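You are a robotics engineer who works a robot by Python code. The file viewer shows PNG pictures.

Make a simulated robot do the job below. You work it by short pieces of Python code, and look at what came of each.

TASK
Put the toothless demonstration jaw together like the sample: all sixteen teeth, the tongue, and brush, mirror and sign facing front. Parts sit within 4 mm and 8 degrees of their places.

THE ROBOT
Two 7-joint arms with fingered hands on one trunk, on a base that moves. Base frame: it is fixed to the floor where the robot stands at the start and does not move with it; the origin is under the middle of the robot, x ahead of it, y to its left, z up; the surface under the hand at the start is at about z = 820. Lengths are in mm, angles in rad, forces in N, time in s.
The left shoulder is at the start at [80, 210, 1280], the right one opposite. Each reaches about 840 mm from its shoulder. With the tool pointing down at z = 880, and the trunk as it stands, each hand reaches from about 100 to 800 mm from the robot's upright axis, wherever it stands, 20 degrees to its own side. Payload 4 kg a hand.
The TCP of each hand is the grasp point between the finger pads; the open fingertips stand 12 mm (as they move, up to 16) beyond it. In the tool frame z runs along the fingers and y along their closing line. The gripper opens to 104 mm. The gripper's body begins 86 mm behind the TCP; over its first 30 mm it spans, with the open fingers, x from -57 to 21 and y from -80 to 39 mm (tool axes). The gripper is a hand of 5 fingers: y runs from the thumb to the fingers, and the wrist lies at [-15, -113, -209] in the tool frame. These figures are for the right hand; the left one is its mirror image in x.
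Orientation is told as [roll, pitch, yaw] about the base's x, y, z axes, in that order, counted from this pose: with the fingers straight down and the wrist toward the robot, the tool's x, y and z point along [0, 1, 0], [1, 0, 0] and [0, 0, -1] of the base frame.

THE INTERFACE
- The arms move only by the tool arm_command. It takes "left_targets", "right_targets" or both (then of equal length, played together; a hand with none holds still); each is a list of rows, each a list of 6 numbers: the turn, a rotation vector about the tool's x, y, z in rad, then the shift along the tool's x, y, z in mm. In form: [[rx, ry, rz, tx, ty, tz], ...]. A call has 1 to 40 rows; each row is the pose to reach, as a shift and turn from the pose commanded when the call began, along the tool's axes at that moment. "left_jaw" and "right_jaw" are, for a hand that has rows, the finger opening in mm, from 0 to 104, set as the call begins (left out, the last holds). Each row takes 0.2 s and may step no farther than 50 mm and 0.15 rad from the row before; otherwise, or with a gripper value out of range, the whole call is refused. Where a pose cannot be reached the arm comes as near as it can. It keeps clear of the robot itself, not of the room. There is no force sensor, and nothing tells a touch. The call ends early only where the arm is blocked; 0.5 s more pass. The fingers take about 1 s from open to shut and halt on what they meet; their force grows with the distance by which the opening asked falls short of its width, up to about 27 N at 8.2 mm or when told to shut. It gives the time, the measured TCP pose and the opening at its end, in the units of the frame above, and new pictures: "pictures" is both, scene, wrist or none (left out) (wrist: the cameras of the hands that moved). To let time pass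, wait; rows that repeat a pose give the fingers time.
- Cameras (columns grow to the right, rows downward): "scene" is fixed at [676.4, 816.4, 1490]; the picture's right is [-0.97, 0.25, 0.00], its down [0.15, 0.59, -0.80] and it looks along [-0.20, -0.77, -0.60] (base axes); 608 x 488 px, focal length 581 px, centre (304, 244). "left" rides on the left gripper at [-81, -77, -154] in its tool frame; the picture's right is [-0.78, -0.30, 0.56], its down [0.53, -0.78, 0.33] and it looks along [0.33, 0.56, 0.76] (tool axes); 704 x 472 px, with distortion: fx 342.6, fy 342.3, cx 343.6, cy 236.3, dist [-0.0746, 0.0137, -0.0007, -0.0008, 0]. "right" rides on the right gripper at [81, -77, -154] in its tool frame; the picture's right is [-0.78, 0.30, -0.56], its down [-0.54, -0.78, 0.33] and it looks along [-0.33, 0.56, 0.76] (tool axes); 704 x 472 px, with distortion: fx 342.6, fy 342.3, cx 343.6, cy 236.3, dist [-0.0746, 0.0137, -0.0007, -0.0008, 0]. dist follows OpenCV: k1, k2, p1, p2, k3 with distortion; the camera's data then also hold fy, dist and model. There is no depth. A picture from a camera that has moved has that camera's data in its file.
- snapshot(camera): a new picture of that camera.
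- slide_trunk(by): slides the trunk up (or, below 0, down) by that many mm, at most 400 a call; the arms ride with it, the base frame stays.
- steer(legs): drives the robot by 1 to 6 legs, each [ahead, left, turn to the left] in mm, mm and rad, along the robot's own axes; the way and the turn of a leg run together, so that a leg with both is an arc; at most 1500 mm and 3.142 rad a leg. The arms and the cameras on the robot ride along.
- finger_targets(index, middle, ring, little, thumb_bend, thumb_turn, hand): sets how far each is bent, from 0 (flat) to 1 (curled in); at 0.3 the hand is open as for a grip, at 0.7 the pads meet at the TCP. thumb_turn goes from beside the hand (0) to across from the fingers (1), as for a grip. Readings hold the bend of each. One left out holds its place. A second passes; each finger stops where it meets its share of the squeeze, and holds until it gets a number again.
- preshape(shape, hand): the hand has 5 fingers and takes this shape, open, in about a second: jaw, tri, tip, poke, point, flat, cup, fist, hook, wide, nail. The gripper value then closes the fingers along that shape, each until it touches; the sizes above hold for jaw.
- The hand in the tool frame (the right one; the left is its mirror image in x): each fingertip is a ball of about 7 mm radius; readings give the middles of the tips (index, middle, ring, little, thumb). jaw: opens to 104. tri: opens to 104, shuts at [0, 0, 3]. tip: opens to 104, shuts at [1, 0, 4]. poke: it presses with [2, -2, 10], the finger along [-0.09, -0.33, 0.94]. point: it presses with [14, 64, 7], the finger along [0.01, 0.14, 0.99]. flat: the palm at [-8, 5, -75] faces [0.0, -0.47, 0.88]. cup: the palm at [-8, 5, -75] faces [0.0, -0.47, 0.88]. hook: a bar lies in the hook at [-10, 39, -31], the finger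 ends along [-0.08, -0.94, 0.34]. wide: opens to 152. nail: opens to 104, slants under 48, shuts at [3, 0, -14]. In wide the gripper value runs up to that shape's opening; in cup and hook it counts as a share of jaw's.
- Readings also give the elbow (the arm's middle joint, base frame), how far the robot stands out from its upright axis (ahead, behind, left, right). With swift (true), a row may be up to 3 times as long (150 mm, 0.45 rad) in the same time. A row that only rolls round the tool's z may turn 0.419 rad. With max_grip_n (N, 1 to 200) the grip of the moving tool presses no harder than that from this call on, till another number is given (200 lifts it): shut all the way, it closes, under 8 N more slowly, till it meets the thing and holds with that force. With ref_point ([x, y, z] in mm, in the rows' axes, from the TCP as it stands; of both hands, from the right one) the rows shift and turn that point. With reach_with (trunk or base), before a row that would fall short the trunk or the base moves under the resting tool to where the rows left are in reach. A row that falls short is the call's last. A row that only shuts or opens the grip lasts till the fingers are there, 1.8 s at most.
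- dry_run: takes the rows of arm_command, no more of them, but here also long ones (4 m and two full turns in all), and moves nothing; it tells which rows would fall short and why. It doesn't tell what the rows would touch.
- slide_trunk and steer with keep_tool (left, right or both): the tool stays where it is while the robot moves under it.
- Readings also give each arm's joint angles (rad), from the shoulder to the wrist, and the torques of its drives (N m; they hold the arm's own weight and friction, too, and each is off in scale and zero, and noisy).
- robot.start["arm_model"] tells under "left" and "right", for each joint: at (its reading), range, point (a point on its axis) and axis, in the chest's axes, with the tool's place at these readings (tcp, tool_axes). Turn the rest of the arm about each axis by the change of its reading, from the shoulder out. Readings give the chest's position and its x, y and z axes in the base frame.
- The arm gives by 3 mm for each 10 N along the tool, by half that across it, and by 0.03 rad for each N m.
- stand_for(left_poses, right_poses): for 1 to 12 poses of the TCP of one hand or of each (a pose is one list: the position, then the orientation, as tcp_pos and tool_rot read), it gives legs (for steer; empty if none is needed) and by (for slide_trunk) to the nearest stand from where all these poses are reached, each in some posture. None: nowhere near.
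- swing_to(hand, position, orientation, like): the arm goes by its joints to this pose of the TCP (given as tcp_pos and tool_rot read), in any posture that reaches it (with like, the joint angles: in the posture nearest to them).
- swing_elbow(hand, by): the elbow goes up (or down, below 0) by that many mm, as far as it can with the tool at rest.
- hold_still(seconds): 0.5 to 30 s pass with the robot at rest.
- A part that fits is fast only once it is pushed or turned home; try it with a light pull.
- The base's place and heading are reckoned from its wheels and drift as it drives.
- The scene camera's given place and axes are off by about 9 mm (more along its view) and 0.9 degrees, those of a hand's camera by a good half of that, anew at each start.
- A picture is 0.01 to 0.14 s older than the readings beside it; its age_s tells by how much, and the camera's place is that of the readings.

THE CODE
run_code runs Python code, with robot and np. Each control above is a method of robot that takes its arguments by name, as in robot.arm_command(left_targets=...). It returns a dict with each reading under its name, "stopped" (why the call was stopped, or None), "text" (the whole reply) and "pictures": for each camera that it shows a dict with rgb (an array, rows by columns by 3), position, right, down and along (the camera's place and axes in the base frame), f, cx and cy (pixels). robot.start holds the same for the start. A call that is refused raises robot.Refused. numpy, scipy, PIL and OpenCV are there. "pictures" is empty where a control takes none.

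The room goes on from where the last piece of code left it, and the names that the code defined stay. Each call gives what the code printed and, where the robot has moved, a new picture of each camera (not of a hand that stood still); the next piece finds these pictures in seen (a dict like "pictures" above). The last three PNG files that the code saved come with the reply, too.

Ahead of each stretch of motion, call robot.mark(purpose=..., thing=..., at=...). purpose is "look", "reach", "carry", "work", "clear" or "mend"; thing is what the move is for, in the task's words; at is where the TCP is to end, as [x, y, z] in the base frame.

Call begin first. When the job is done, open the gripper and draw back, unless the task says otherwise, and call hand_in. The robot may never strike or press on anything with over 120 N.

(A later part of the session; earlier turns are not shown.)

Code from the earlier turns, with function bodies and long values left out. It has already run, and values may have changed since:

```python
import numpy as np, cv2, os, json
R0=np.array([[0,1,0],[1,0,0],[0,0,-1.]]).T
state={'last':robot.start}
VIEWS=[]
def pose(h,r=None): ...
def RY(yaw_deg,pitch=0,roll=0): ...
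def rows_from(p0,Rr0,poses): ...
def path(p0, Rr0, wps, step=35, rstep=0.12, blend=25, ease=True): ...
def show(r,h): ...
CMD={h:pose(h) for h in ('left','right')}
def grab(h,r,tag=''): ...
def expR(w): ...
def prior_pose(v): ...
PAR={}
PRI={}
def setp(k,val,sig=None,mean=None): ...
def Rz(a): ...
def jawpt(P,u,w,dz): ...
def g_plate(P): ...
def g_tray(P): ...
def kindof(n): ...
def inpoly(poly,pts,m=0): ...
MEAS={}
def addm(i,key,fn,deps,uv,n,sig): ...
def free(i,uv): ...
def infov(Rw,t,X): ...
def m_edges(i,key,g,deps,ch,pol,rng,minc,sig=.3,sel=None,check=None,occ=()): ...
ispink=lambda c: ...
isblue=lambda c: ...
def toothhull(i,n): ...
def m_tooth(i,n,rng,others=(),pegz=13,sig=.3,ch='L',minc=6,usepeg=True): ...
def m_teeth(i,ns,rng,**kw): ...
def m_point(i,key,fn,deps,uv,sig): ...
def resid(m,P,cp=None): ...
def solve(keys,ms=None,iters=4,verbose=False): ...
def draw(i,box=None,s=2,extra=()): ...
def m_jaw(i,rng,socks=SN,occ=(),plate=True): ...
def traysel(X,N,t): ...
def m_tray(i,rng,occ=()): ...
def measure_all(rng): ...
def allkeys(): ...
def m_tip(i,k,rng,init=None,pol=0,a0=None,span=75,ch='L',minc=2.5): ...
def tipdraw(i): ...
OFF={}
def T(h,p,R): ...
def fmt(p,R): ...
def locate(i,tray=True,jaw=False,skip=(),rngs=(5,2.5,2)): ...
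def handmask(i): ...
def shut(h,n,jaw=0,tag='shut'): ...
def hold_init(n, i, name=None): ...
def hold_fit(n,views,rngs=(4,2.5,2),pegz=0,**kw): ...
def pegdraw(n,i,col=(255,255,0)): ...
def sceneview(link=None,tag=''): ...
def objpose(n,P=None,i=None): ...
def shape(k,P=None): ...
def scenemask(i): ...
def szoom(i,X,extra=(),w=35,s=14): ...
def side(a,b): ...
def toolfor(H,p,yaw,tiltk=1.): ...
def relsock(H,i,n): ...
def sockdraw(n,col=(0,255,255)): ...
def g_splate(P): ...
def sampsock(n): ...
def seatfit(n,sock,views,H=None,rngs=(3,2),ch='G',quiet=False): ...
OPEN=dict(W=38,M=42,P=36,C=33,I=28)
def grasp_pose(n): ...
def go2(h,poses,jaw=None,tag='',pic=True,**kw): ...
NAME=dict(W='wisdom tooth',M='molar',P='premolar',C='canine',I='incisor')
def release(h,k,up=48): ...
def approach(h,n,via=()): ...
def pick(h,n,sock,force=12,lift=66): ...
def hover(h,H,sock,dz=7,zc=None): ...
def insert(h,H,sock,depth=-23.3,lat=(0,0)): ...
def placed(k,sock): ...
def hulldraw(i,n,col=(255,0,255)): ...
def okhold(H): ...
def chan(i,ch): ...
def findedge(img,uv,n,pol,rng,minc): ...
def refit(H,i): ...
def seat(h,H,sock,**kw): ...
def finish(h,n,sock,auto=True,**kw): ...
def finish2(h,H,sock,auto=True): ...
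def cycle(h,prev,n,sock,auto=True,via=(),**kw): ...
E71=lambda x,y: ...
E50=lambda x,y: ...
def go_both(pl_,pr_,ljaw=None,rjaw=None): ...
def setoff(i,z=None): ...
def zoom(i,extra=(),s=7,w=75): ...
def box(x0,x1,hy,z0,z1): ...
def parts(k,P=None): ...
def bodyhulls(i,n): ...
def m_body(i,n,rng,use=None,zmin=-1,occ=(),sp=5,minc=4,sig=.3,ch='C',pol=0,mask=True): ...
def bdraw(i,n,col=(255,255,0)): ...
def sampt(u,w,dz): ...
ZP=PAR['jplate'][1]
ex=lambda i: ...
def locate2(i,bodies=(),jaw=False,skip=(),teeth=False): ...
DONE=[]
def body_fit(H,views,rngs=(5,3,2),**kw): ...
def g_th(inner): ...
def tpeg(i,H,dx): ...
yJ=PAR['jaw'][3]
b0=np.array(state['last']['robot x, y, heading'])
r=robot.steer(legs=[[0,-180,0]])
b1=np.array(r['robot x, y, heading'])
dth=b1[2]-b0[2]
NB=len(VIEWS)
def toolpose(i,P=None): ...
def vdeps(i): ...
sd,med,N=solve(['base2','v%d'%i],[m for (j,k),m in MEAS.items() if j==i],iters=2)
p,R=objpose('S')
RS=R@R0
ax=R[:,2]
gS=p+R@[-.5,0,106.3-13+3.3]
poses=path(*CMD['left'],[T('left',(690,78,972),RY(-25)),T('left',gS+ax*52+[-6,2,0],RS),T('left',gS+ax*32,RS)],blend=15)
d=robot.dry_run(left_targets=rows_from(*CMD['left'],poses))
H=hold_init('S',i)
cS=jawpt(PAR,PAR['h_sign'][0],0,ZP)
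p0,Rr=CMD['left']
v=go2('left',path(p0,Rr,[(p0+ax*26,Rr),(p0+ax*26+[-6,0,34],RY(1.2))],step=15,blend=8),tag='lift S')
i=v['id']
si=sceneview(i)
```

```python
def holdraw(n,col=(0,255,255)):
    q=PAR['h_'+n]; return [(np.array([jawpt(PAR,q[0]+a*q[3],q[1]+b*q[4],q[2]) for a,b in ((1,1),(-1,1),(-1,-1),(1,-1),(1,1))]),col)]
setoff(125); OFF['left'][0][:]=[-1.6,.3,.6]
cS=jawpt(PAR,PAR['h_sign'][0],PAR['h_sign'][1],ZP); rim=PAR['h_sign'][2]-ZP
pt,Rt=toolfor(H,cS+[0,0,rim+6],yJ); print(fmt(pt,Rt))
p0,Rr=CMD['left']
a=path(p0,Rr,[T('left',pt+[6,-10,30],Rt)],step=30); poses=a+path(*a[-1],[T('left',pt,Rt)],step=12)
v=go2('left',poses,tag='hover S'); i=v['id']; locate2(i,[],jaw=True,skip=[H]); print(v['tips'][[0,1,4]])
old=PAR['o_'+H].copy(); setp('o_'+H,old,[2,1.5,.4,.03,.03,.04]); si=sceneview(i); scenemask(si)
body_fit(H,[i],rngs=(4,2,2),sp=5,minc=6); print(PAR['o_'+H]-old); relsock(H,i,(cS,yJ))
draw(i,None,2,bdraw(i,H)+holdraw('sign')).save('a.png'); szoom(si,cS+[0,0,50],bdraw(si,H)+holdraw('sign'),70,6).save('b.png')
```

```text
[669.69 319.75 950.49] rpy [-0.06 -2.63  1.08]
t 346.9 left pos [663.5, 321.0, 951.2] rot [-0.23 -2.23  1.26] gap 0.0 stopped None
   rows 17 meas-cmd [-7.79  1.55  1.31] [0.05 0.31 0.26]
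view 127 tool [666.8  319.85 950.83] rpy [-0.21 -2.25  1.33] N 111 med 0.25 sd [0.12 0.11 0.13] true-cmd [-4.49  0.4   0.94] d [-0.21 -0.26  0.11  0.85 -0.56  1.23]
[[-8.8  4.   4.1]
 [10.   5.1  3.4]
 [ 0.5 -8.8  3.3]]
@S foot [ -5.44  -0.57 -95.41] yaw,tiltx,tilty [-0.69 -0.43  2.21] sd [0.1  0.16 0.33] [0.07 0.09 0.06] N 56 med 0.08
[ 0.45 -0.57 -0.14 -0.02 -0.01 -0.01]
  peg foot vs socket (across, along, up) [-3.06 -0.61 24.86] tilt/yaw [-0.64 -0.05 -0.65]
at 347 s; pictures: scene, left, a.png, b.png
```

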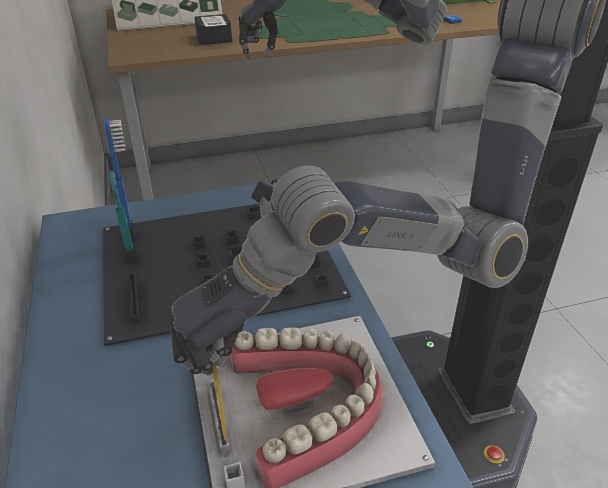

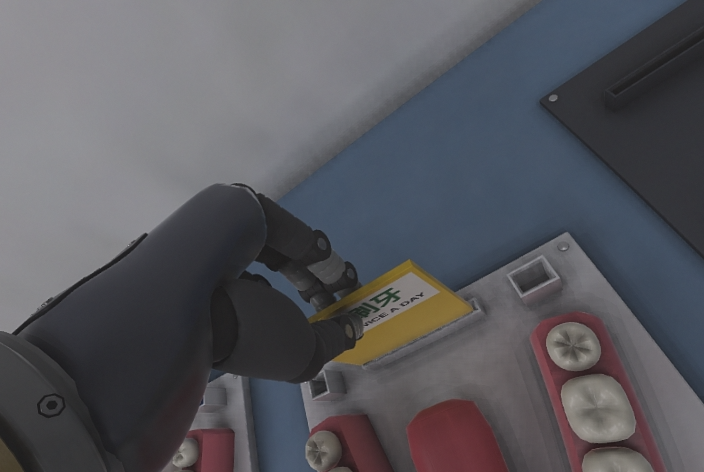

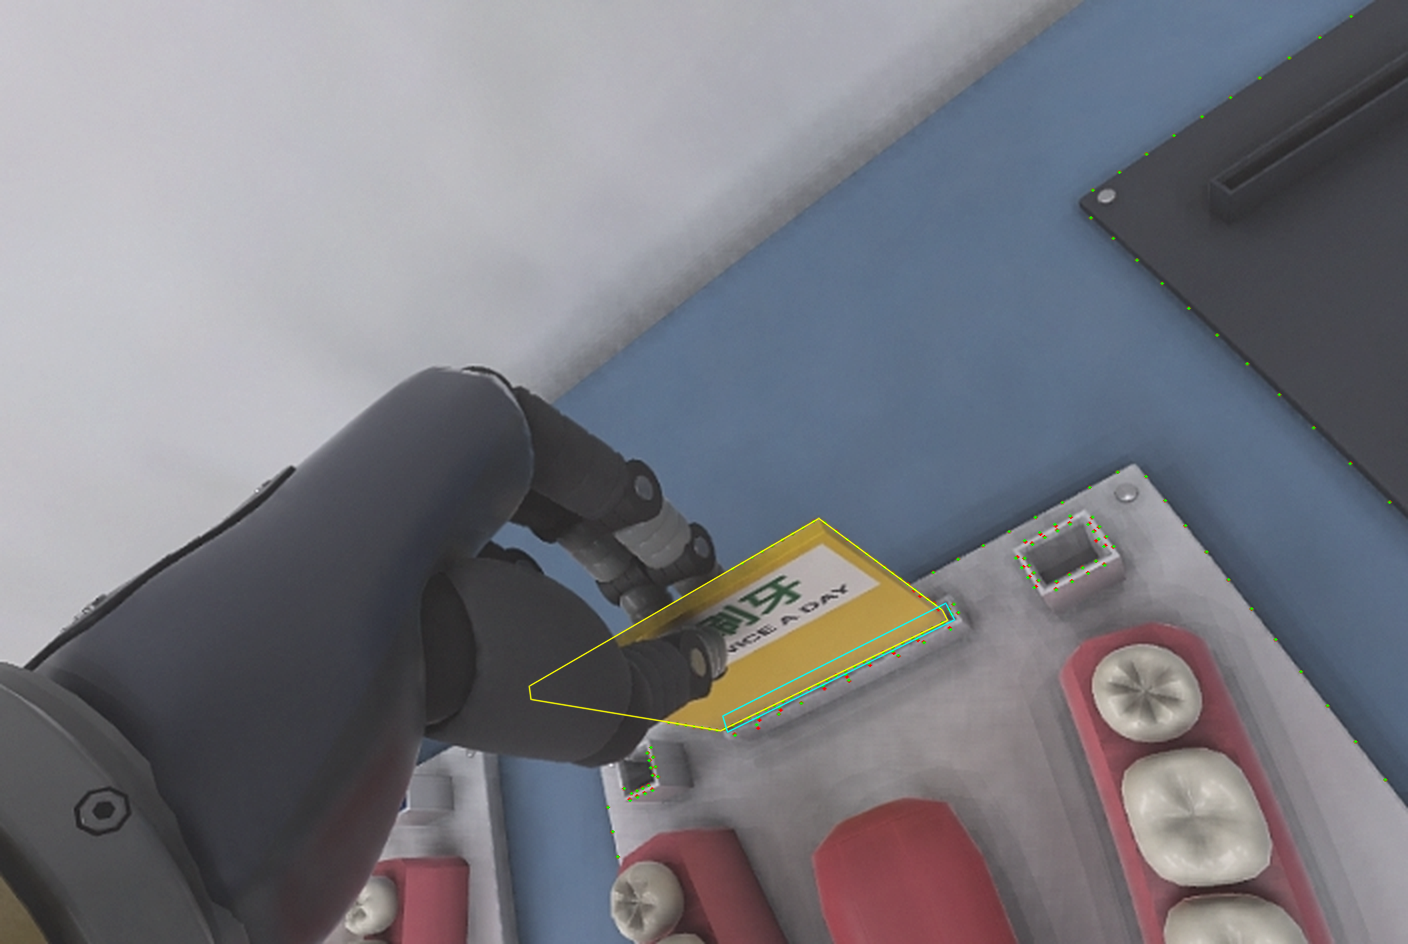

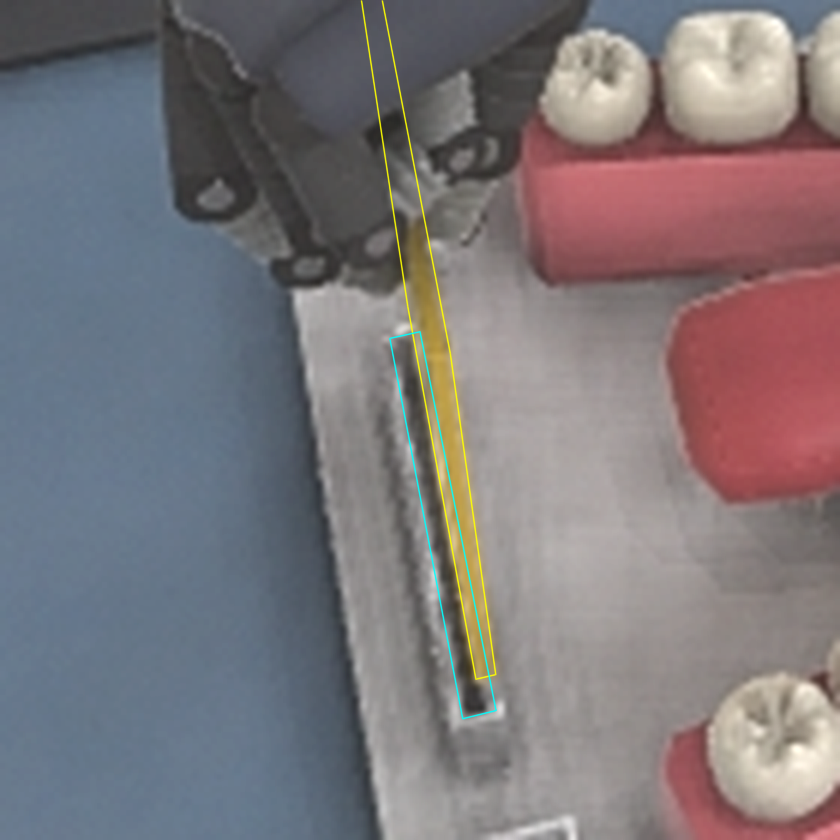

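```python
setoff(127)
v=go2('left',path(*CMD['left'],[T('left',*toolfor(H,cS+Rz(yJ)@[-.3,0,rim+1.5],yJ))],step=3,ease=False),tag='rim S'); i=v['id']; locate2(i,[],jaw=True,skip=[H])
old=PAR['o_'+H].copy(); setp('o_'+H,old,[2,1.5,.3,.03,.03,.04]); si=sceneview(i)
body_fit(H,[i],rngs=(3,2),sp=5,minc=6); d,w=relsock(H,i,(cS,yJ))
szoom(si,cS+[0,0,50],bdraw(si,H)+holdraw('sign'),70,6).save('b.png')
```

```text
t 347.8 left pos [667.6, 321.3, 944.9] rot [ 0.86 -2.29  1.72] gap 0.0 stopped None
   rows 2 meas-cmd [-6.53  2.18 -0.27] [0.49 0.22 0.12]
view 129 tool [670.03 319.78 946.18] rpy [ 0.84 -2.41  1.77] N 114 med 0.32 sd [0.11 0.11 0.12] true-cmd [-4.1   0.66  1.02] d [-0.26 -0.11  0.7   0.15 -1.51  0.6 ]
@S foot [ -5.2   -0.65 -95.45] yaw,tiltx,tilty [-0.58 -0.51  2.03] sd [0.08 0.14 0.27] [0.07 0.09 0.06] N 54 med 0.06
  peg foot vs socket (across, along, up) [ 0.65  0.84 20.17] tilt/yaw [ 0.34 -0.38 -0.05]
at 348 s; pictures: scene, left, b.png
```

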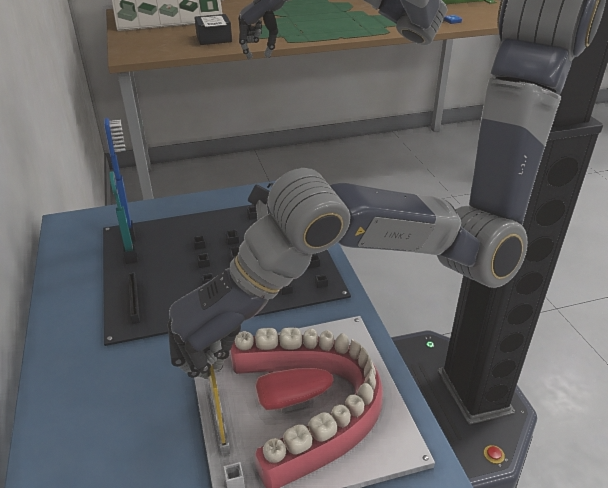

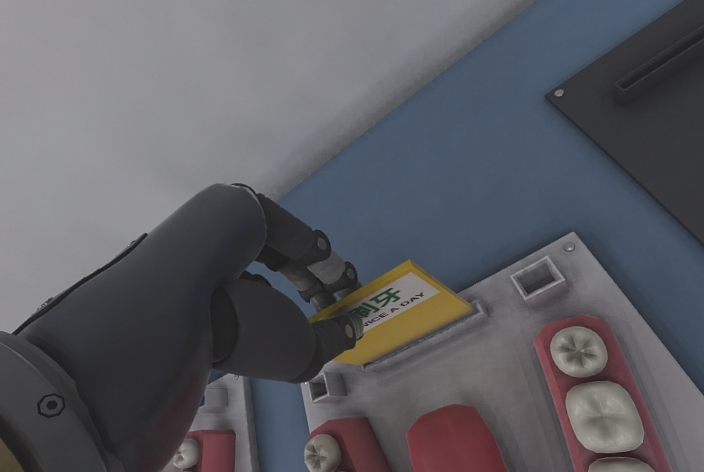

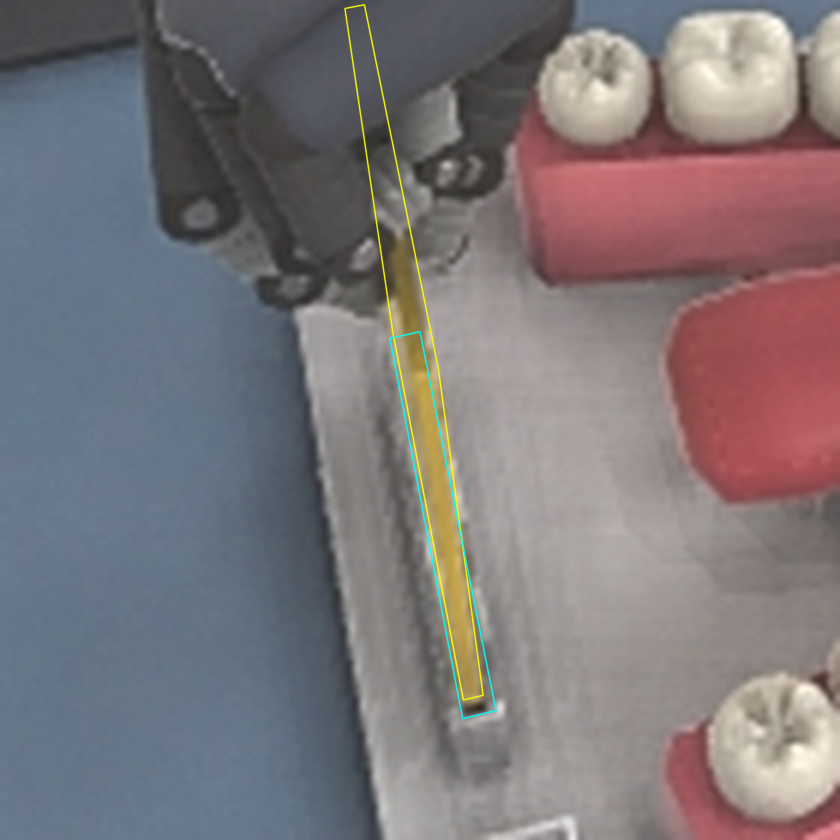

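```python
p0,Rr=CMD['left']
robot.mark(purpose='work',thing='sign (press home)',at=[float(x) for x in toolpose(i)[0]-[0,0,21.5]])
v=go2('left',path(p0,Rr,[(p0+[-.3,-.4,-3],Rr),(p0+[-.4,-.5,-21.6],Rr)],step=5,blend=1),tag='seated S'); i=v['id']; DONE.append('sign'); locate2(i,[],jaw=True,skip=[H])
old=PAR['o_'+H].copy(); setp('o_'+H,old,[2,1.5,2,.03,.03,.04]); si=sceneview(i)
body_fit(H,[i],rngs=(3,2),sp=5,minc=6,zmin=24); d,w=relsock(H,i,(cS,yJ)); print(v['tips'][[0,1,4]])
side(draw(i,(290,220,520,420),4,bdraw(i,H)),szoom(si,cS+[0,0,50],bdraw(si,H)+holdraw('sign'),70,5)).save('b.png')
```

```text
t 349.3 left pos [666.1, 320.8, 926.1] rot [ 0.8  -2.35  1.83] gap 0.0 stopped None
   rows 7 meas-cmd [-7.63  2.18  2.53] [0.44 0.17 0.23]
view 131 tool [669.7  318.74 925.56] rpy [ 0.82 -2.41  1.84] N 74 med 0.22 sd [0.11 0.1  0.15] true-cmd [-4.03  0.13  1.99] d [-0.15 -0.96 -0.03  0.16 -0.32  0.69]
@S foot [ -5.03  -1.04 -95.12] yaw,tiltx,tilty [-0.5  -0.76  1.85] sd [1.04 0.7  1.6 ] [0.42 0.43 0.85] N 22 med 0.06
  peg foot vs socket (across, along, up) [ 0.44 -0.61 -0.12] tilt/yaw [ 0.06 -0.56  0.08]
[[-8.8  4.   4.1]
 [10.   5.1  3.4]
 [ 0.5 -8.8  3.3]]
at 349 s; pictures: scene, left, b.png
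```

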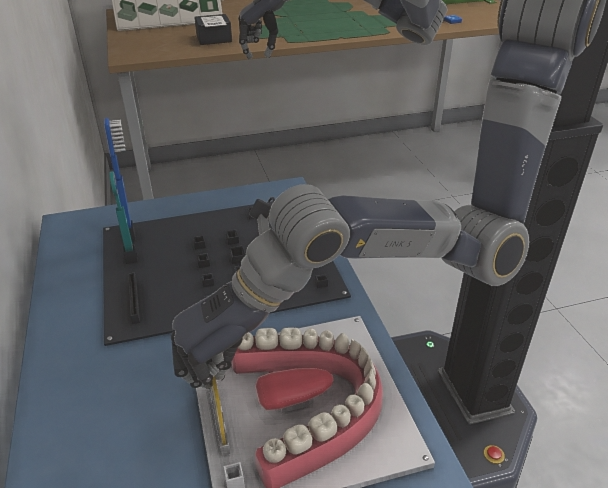

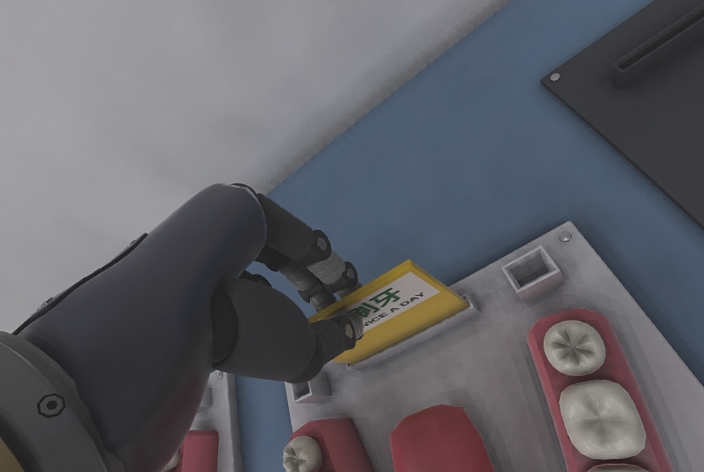

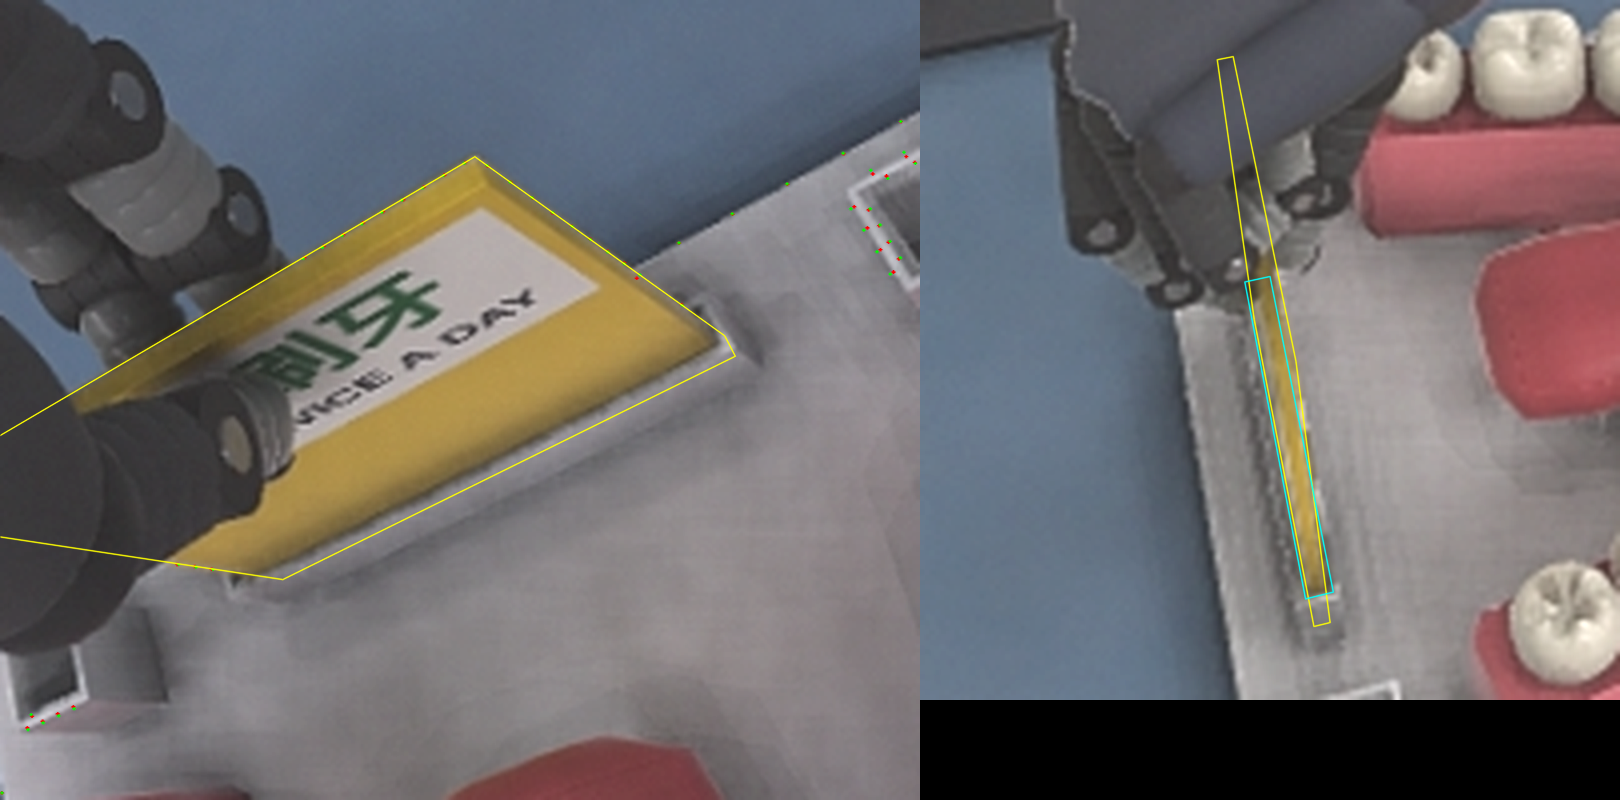

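```python
OPEN['S']=26; NAME['S']='sign'
v=release('left','S',up=45); i=v['id']
setp('o_Sj',np.r_[cS,yJ,0,0],[1.5,1.5,2,.03,.03,.1]); locate2(i,[],jaw=True,skip=['Sj'])
si=sceneview(i); scenemask(si)
body_fit('Sj',[i],rngs=(10,5,2),sp=5,minc=6,zmin=26); body_fit('Sj',[i,si],rngs=(2,2),sp=5,minc=6,zmin=26)
print('sign vs place',Rz(-yJ)@(PAR['o_Sj'][:3]-cS))
side(draw(i,(290,220,520,420),4,bdraw(i,'Sj')),szoom(si,cS+[0,0,50],bdraw(si,'Sj')+holdraw('sign'),70,5)).save('b.png')
```

```text
t 352.8 left pos [668.0, 320.5, 969.6] rot [ 0.8  -2.46  1.66] gap 25.8 stopped None
   rows 7 meas-cmd [-5.73  1.88  1.03] [0.44 0.05 0.06]
view 133 tool [669.88 318.22 969.79] rpy [ 0.81 -2.42  1.81] N 93 med 0.20 sd [0.14 0.13 0.14] true-cmd [-3.85 -0.39  1.23] d [-0.29 -1.28 -0.14 -0.55 -0.32  1.73]
Sj foot [668.57 319.34 830.3 ] yaw,tiltx,tilty [ 1.25  0.17 -0.31] sd [0.77 0.62 1.76] [0.23 0.43 0.73] N 29 med 0.09
Sj foot [667.45 318.21 830.07] yaw,tiltx,tilty [ 0.74 -0.44  0.4 ] sd [0.23 0.26 0.27] [0.09 0.18 0.15] N 57 med 0.12
sign vs place [-0.76 -1.39 -0.36]
at 353 s; pictures: scene, left, b.png
```

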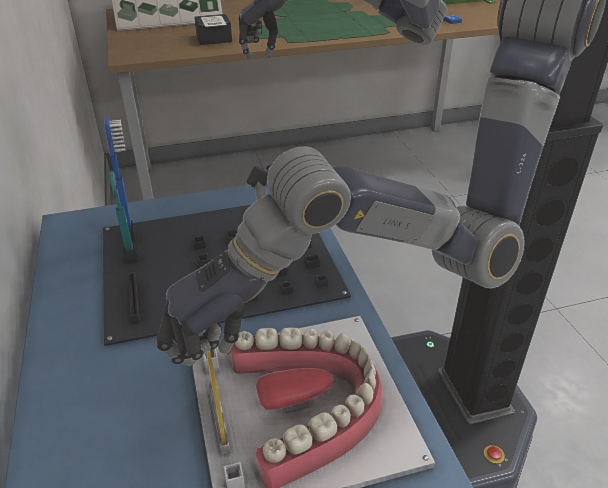

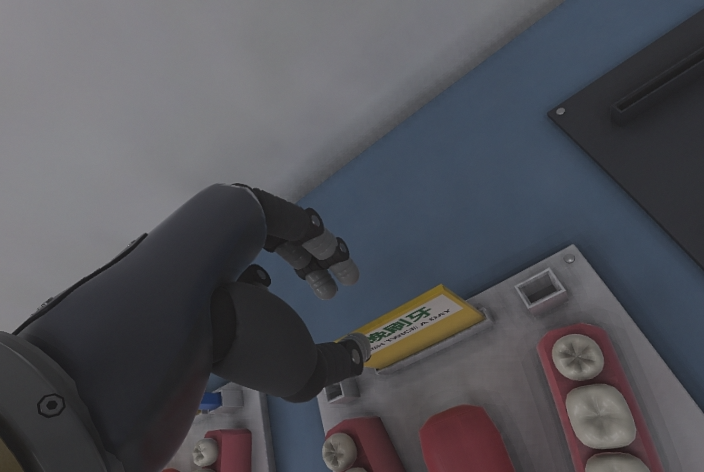

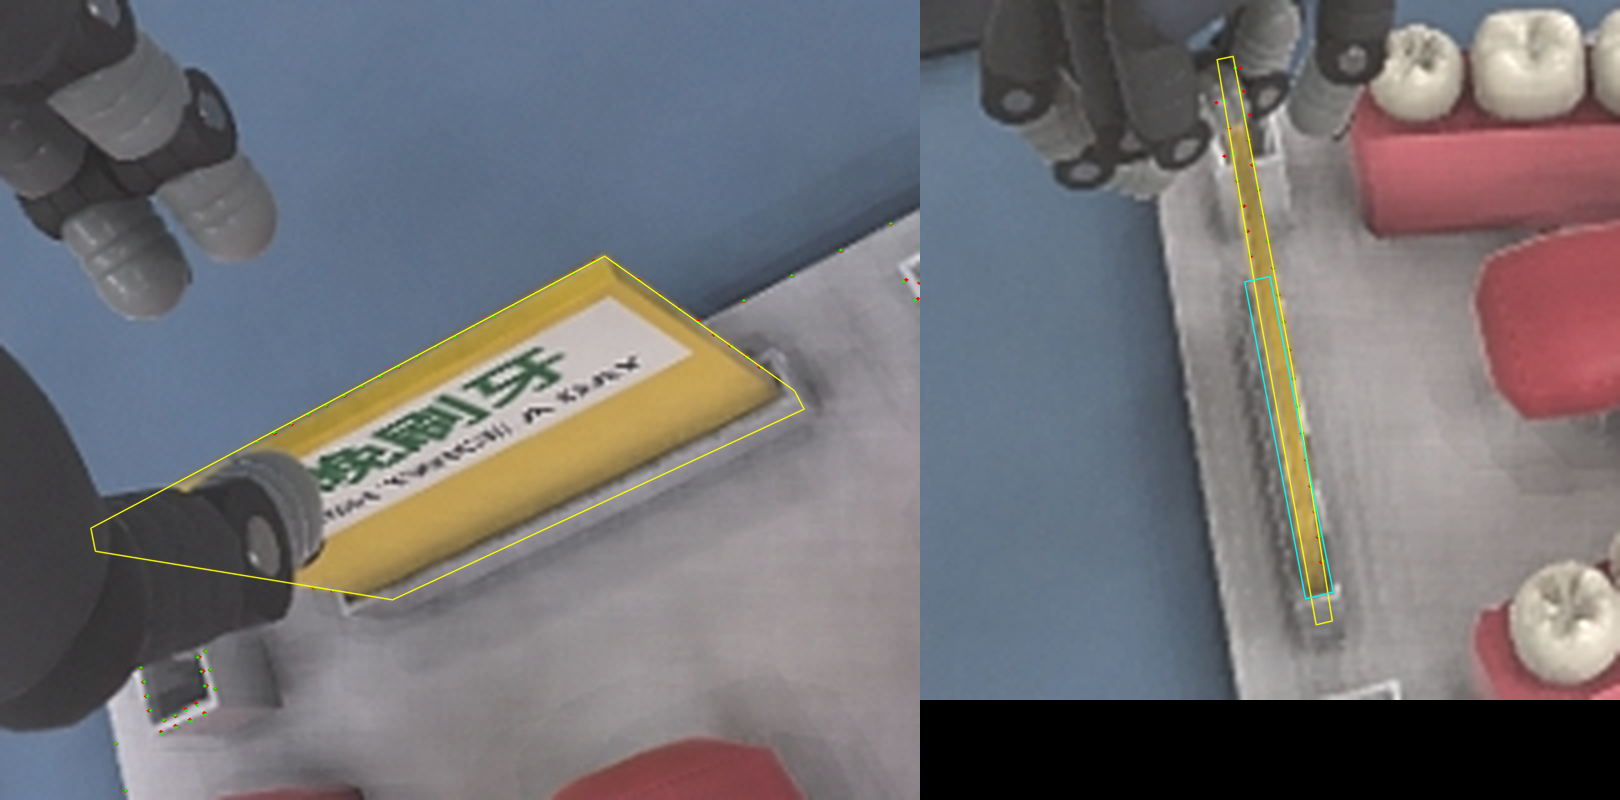

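```python
OFF['left']=(np.array([-2.6,-.3,0.]),OFF['left'][1]); 
p,R=toolpose(123); OFF['left']=(OFF['left'][0],R@VIEWS[123]['cmd'][1].T)
p,R=objpose('R'); RM=R@R0; ax=R[:,2]; gM=p+R@[.8,0,161.6+3+3.3]; print(gM)
robot.mark(purpose='reach',thing='mirror',at=[float(x) for x in gM])
poses=path(*CMD['left'],[T('left',(730,120,1030),RM),T('left',gM+[-2,8,56],RM),T('left',gM+ax*35,RM)],blend=18)
v=go2('left',poses,jaw=26,tag='pre R'); i=v['id']
locate2(i,['R','B']); setoff(i,0)
draw(i,None,2,bdraw(i,'R')+bdraw(i,'B')+tipdraw(i)).save('a.png')
```

```text
[775.79 -69.15 991.69]
t 357.0 left pos [773.5, -68.9, 1026.7] rot [ 0.29 -0.11  0.92] gap 25.8 stopped None
   rows 15 meas-cmd [-4.78 -0.05  0.01] [0.4  0.01 0.16]
view 135 tool [ 776.95  -70.78 1026.27] rpy [ 0.19 -0.16  1.07] N 65 med 0.25 sd [0.11 0.05 0.19] true-cmd [-1.33 -1.93 -0.42] d [ 0.24 -1.15 -0.52 -1.62  0.69  3.14]
at 357 s; pictures: scene, left, a.png
```

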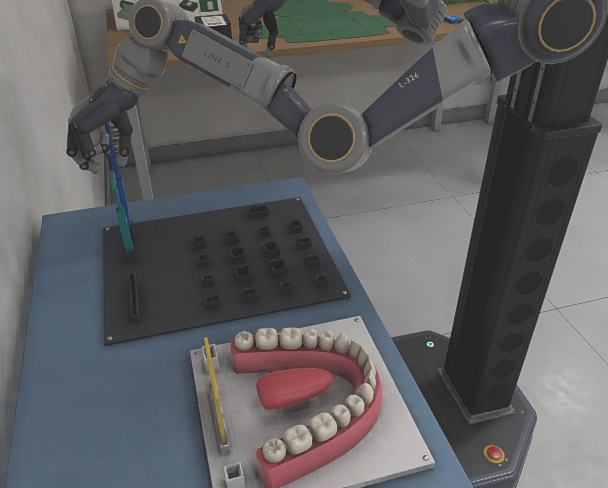

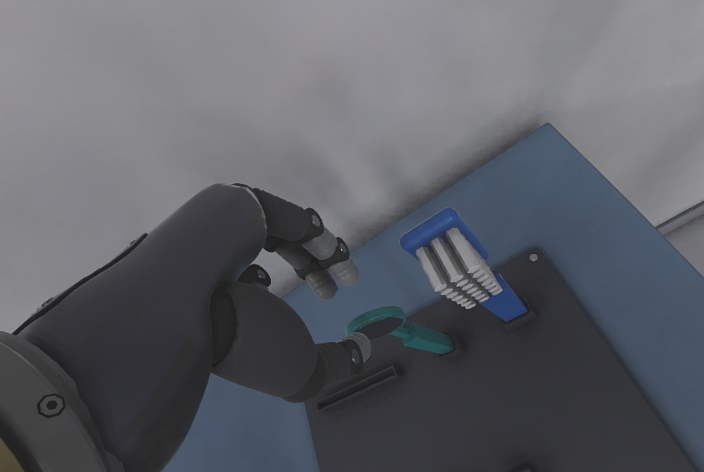

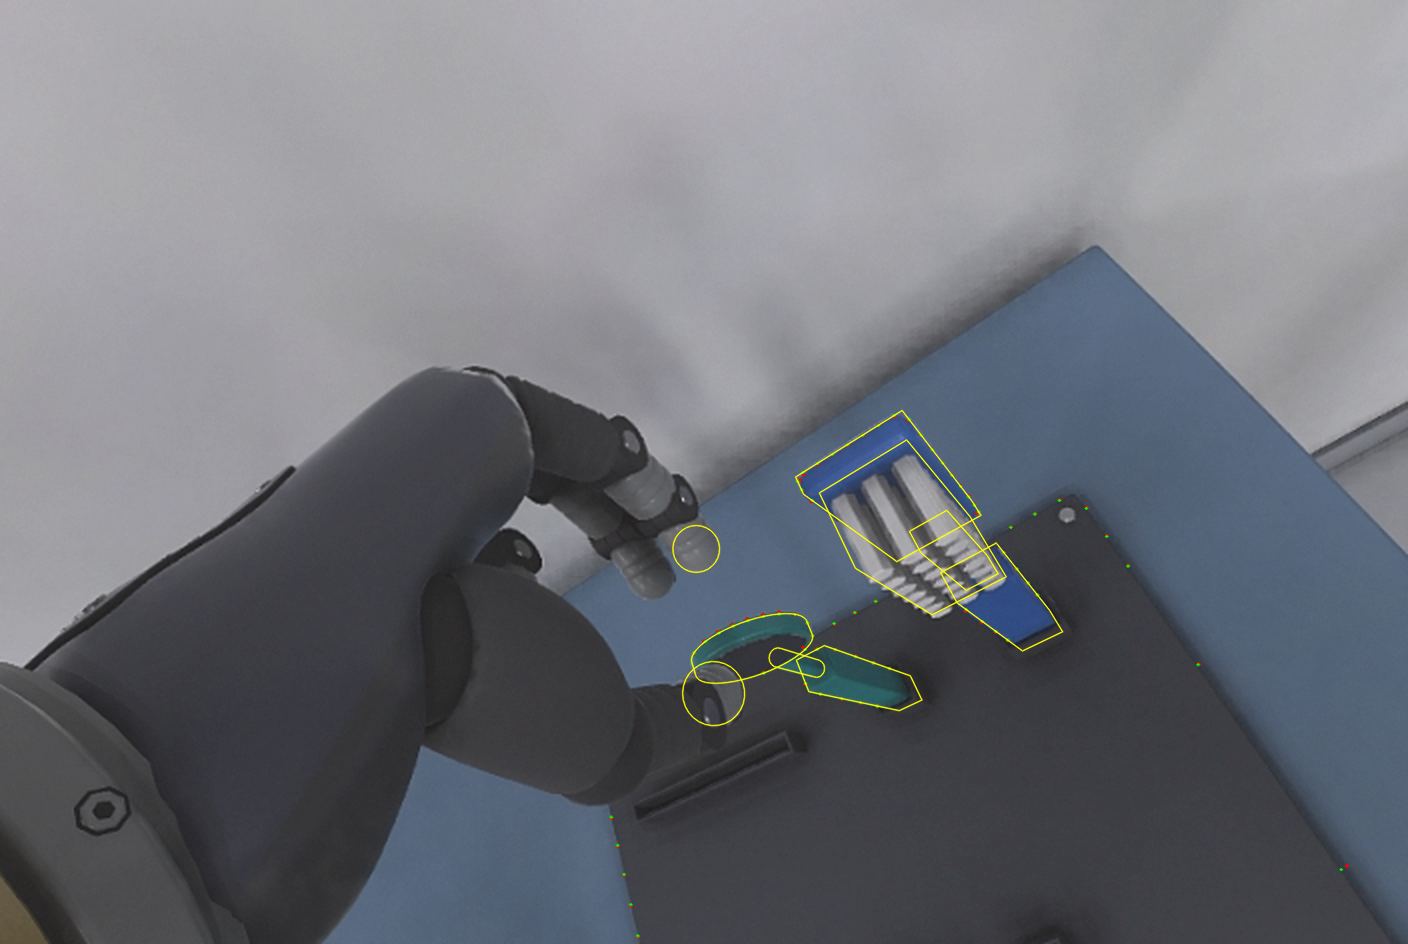

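```python
OFF['left'][0][2]=0.2
v=go2('left',path(*CMD['left'],[T('left',gM,RM)],step=13),tag='around R'); i=v['id']; locate2(i,['R','B']); setoff(i)
H=hold_init('R',i); print(PAR['o_'+H]); PRI['o_'+H][1][:]=[8,5,.6,.05,.04,.08]
v=shut('left',14); i=v['id']; locate2(i,['B'],skip=[H]); print(v['tips'][[0,1,4]])
cM=jawpt(PAR,*PAR['h_mirror'][:2],ZP)
robot.mark(purpose='carry',thing='mirror',at=[float(x) for x in cM+[0,0,168]])
p0,Rr=CMD['left']; v=go2('left',path(p0,Rr,[(p0+[0,0,32],Rr),(p0+[-4,10,58],Rr)],step=14,blend=6),tag='lift R'); i=v['id']; locate2(i,['B'],skip=[H]); print(v['tips'][[0,1,4]])
si=sceneview(i); scenemask(si)
side(draw(i,(300,260,500,400),4.5,bdraw(i,H)),szoom(si,toolpose(i)[0]-[0,0,85],bdraw(si,H),60,6)).save('a.png')
```

```text
t 358.4 left pos [772.0, -65.7, 990.3] rot [-0.06  0.    0.92] gap 25.8 stopped None
   rows 5 meas-cmd [-5.13  1.52 -1.19] [0.25 0.14 0.19]
view 136 tool [774.98 -66.82 991.76] rpy [-0.2   0.08  0.93] N 78 med 0.29 sd [0.07 0.03 0.12] true-cmd [-2.15  0.39  0.27] d [-0.25 -1.46  1.03 -2.88  1.7   0.48]
[   0.72   -1.79 -167.98    0.      0.     -0.  ]
t 359.9 left pos [772.6, -64.2, 991.7] rot [-0.06  0.    0.92] gap 0.4 stopped None
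   tips [-8.7, 8.3, 4.7] [-0.4, -9.8, 2.8]
   view 137
view 137 tool [776.3  -66.62 991.16] rpy [-0.14  0.16  0.83] N 55 med 0.25 sd [0.15 0.03 0.17] true-cmd [-0.83  0.6  -0.32] d [ 1.05 -1.31 -0.47 -1.43  3.2  -1.68]
[[-8.7  8.3  4.7]
 [ 9.1  5.2  5.7]
 [-0.4 -9.8  2.8]]
t 361.7 left pos [768.7, -55.2, 1049.5] rot [-0.06 -0.11  0.92] gap 0.0 stopped None
   rows 7 meas-cmd [-4.43  2.02  0.01] [0.26 0.02 0.2 ]
view 138 tool [ 772.61  -57.85 1048.73] rpy [-0.14  0.01  0.91] N 47 med 0.19 sd [0.13 0.06 0.22] true-cmd [-0.52 -0.64 -0.76] d [ 0.77 -1.15 -0.74  0.19  2.31  0.62]
[[-8.7  8.3  4.7]
 [ 9.9  6.6  3.8]
 [-0.4 -9.8  2.8]]
at 362 s; pictures: scene, left, a.png
```

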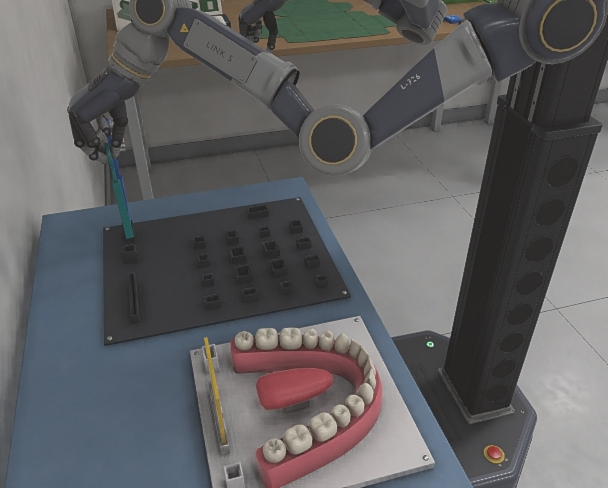

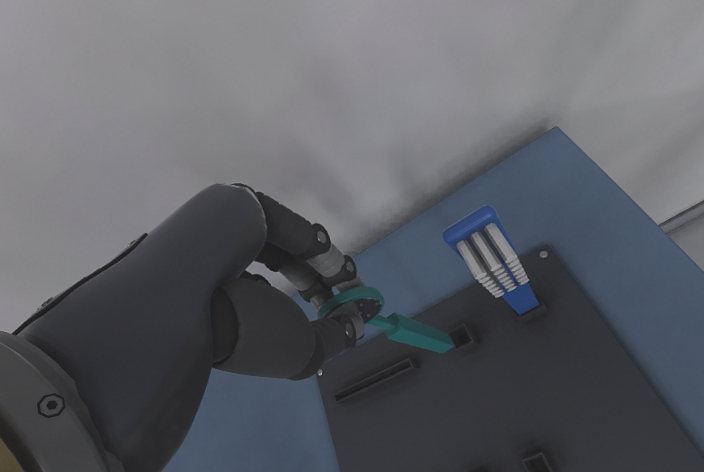

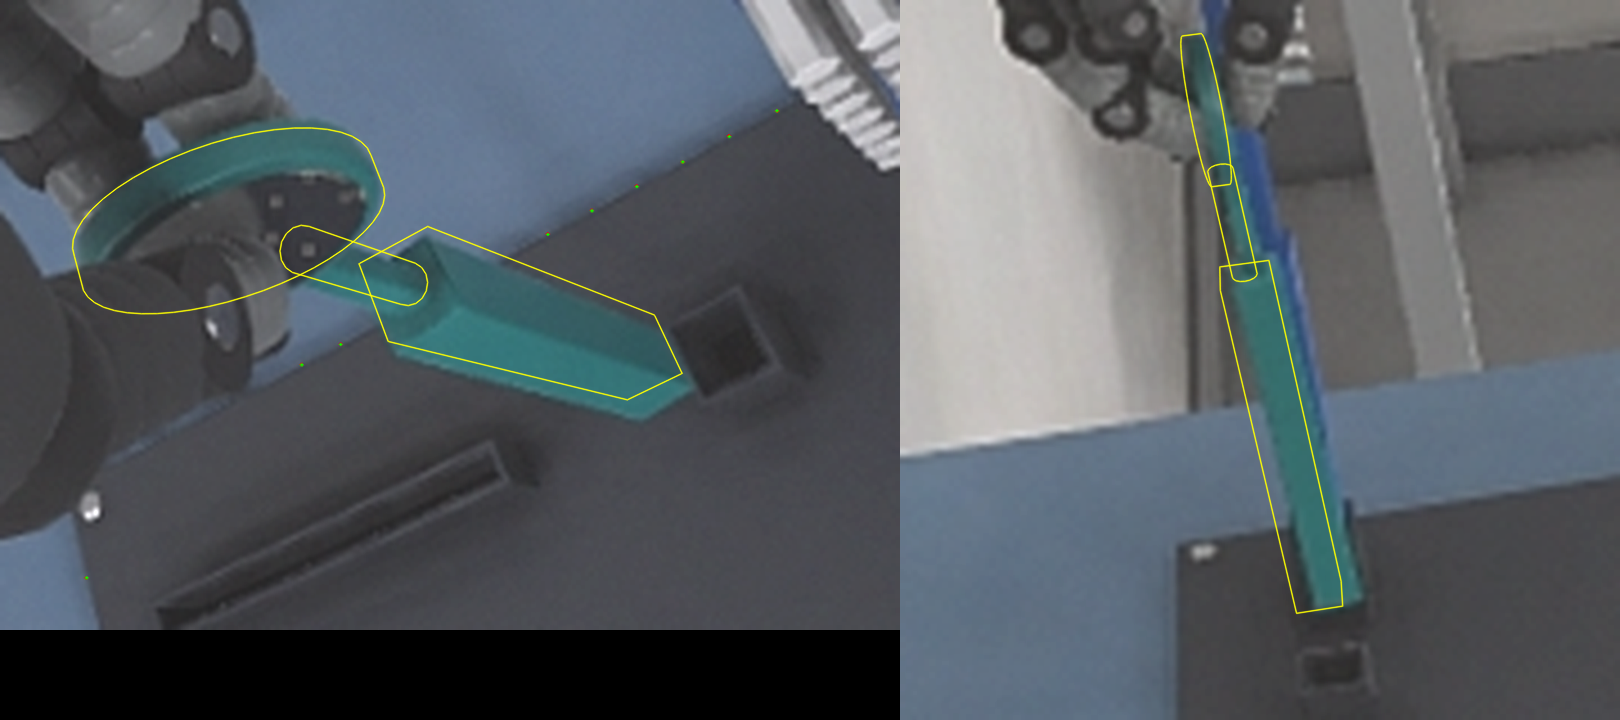

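```python
import inspect
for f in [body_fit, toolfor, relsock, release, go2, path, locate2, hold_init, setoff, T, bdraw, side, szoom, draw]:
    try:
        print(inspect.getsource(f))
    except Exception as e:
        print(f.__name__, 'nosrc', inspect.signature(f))
print(H, PAR['o_@R'], i, si, OFF, cM, yJ, ZP)
```

```text
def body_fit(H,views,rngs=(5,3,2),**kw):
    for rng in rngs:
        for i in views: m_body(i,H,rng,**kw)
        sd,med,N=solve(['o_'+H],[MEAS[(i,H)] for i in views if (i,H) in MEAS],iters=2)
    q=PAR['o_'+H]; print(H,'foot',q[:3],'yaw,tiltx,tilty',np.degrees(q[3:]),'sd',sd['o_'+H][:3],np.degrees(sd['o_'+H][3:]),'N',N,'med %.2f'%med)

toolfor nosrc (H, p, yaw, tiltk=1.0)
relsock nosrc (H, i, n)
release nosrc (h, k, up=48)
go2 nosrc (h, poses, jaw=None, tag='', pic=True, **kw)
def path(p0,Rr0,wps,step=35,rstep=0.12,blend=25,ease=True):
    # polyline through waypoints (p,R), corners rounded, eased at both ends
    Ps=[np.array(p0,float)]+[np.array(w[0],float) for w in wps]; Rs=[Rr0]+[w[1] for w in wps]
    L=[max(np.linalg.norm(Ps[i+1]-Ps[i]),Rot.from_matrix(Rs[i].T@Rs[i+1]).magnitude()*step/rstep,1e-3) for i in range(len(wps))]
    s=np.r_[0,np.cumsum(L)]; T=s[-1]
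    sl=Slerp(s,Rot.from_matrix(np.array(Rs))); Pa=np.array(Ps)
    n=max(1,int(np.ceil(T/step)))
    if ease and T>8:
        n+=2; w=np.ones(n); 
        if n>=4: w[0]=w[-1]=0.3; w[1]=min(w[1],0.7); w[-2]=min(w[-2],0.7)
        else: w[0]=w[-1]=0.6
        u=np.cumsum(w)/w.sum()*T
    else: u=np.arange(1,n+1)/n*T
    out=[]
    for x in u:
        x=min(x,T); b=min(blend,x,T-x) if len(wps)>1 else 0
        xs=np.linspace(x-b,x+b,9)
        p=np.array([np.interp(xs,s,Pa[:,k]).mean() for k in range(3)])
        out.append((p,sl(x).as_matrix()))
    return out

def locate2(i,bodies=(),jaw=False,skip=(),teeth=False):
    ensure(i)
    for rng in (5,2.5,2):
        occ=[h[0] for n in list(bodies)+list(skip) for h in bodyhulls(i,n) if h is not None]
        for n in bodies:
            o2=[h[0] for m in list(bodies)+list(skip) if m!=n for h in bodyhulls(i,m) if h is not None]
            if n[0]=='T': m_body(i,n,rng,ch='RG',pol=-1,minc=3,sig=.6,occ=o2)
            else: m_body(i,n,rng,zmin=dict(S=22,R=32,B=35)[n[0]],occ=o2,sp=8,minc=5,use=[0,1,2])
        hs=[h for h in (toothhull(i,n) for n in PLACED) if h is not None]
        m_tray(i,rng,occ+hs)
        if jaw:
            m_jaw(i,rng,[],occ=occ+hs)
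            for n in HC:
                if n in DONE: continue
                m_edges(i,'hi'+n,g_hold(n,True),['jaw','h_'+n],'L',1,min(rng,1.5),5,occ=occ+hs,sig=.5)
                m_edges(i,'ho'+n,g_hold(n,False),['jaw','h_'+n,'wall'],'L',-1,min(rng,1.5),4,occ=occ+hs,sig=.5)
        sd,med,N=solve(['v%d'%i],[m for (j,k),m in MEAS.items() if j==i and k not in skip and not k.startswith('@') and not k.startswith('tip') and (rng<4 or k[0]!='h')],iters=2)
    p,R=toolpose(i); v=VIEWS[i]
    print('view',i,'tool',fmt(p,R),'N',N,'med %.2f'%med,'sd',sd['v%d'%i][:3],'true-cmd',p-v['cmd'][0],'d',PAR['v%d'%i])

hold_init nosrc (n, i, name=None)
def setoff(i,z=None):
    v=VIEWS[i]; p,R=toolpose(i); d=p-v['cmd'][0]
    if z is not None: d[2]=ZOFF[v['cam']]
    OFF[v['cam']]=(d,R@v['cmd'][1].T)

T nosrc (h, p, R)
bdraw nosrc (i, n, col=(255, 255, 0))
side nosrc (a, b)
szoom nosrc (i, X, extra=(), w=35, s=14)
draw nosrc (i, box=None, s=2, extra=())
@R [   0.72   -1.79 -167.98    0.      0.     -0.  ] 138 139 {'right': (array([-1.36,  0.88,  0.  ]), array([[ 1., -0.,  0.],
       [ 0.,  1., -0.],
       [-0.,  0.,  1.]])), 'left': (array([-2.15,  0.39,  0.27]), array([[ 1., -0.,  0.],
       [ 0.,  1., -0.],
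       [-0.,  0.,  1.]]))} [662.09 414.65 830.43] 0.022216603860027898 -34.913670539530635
at 362 s; pictures: none, as the robot has not moved
```

```python
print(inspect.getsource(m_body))
body_fit(H,[138,si],rngs=(8,4,2),sp=5,minc=6)
print(objpose(H,i=138))
a=draw(138,s=2,extra=bdraw(138,H)); 
print(type(a))
```

```text
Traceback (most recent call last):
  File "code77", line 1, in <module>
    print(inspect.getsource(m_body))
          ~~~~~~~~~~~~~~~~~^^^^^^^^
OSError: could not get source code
at 362 s; pictures: none, as the robot has not moved
```

```python
body_fit(H,[138,si],rngs=(8,4,2),sp=5,minc=6)
print(objpose(H,i=138))
a=draw(138,s=2,extra=bdraw(138,H)); 
print(type(a))
import glob,os
print(sorted(glob.glob('*.png'),key=os.path.getmtime)[-5:], os.getcwd())
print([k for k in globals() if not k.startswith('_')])
```

```text
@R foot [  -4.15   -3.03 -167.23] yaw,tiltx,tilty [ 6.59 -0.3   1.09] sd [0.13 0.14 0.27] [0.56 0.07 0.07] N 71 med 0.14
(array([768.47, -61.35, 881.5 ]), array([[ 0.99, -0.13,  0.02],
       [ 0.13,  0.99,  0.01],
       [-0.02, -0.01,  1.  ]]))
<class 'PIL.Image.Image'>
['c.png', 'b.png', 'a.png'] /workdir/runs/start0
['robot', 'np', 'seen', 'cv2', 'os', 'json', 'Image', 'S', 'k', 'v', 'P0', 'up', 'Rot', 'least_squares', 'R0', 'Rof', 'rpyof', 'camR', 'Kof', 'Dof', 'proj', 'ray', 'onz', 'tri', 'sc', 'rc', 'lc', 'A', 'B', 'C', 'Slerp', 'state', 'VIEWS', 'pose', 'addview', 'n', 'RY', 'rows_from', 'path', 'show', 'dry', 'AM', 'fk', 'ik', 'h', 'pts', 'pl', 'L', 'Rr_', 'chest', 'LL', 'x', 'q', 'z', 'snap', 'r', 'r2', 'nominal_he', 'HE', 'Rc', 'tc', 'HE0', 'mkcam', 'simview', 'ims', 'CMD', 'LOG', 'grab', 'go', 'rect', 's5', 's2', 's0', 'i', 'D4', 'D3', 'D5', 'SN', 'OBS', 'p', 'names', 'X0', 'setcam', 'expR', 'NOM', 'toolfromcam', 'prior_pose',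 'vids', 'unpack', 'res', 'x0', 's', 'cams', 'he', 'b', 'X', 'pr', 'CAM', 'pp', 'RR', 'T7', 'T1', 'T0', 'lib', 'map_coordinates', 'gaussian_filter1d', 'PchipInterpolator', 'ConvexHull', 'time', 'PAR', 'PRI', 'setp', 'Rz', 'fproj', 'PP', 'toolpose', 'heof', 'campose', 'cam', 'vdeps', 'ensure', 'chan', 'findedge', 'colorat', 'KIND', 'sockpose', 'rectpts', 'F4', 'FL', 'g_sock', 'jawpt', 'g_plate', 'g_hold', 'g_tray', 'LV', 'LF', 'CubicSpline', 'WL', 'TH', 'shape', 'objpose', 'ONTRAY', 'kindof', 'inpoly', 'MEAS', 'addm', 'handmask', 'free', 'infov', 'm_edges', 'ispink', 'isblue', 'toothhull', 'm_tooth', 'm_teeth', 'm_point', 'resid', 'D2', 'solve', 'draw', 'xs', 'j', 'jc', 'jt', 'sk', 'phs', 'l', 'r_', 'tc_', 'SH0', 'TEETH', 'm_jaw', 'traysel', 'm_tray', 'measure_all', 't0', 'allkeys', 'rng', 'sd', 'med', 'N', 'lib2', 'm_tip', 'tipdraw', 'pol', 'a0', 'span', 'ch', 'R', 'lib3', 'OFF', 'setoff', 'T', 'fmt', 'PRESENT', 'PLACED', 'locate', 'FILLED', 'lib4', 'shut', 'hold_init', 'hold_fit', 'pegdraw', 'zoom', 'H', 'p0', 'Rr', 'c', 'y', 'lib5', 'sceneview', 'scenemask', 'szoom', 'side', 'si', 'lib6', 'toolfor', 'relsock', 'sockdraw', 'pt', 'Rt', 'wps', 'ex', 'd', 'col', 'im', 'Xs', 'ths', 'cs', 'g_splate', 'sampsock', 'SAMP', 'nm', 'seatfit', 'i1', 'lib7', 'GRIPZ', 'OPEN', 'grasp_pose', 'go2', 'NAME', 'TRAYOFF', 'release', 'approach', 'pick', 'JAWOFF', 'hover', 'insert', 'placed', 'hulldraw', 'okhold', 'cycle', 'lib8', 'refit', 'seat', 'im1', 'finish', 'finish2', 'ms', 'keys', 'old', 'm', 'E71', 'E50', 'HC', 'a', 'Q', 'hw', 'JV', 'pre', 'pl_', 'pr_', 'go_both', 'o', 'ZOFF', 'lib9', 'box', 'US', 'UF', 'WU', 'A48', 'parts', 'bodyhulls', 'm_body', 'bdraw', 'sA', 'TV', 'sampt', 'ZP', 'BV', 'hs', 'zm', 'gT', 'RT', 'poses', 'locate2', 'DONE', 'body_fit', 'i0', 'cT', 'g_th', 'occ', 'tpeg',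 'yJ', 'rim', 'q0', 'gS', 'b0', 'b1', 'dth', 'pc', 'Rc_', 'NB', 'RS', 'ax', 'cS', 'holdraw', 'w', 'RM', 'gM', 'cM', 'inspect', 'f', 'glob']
at 362 s; pictures: none, as the robot has not moved
```

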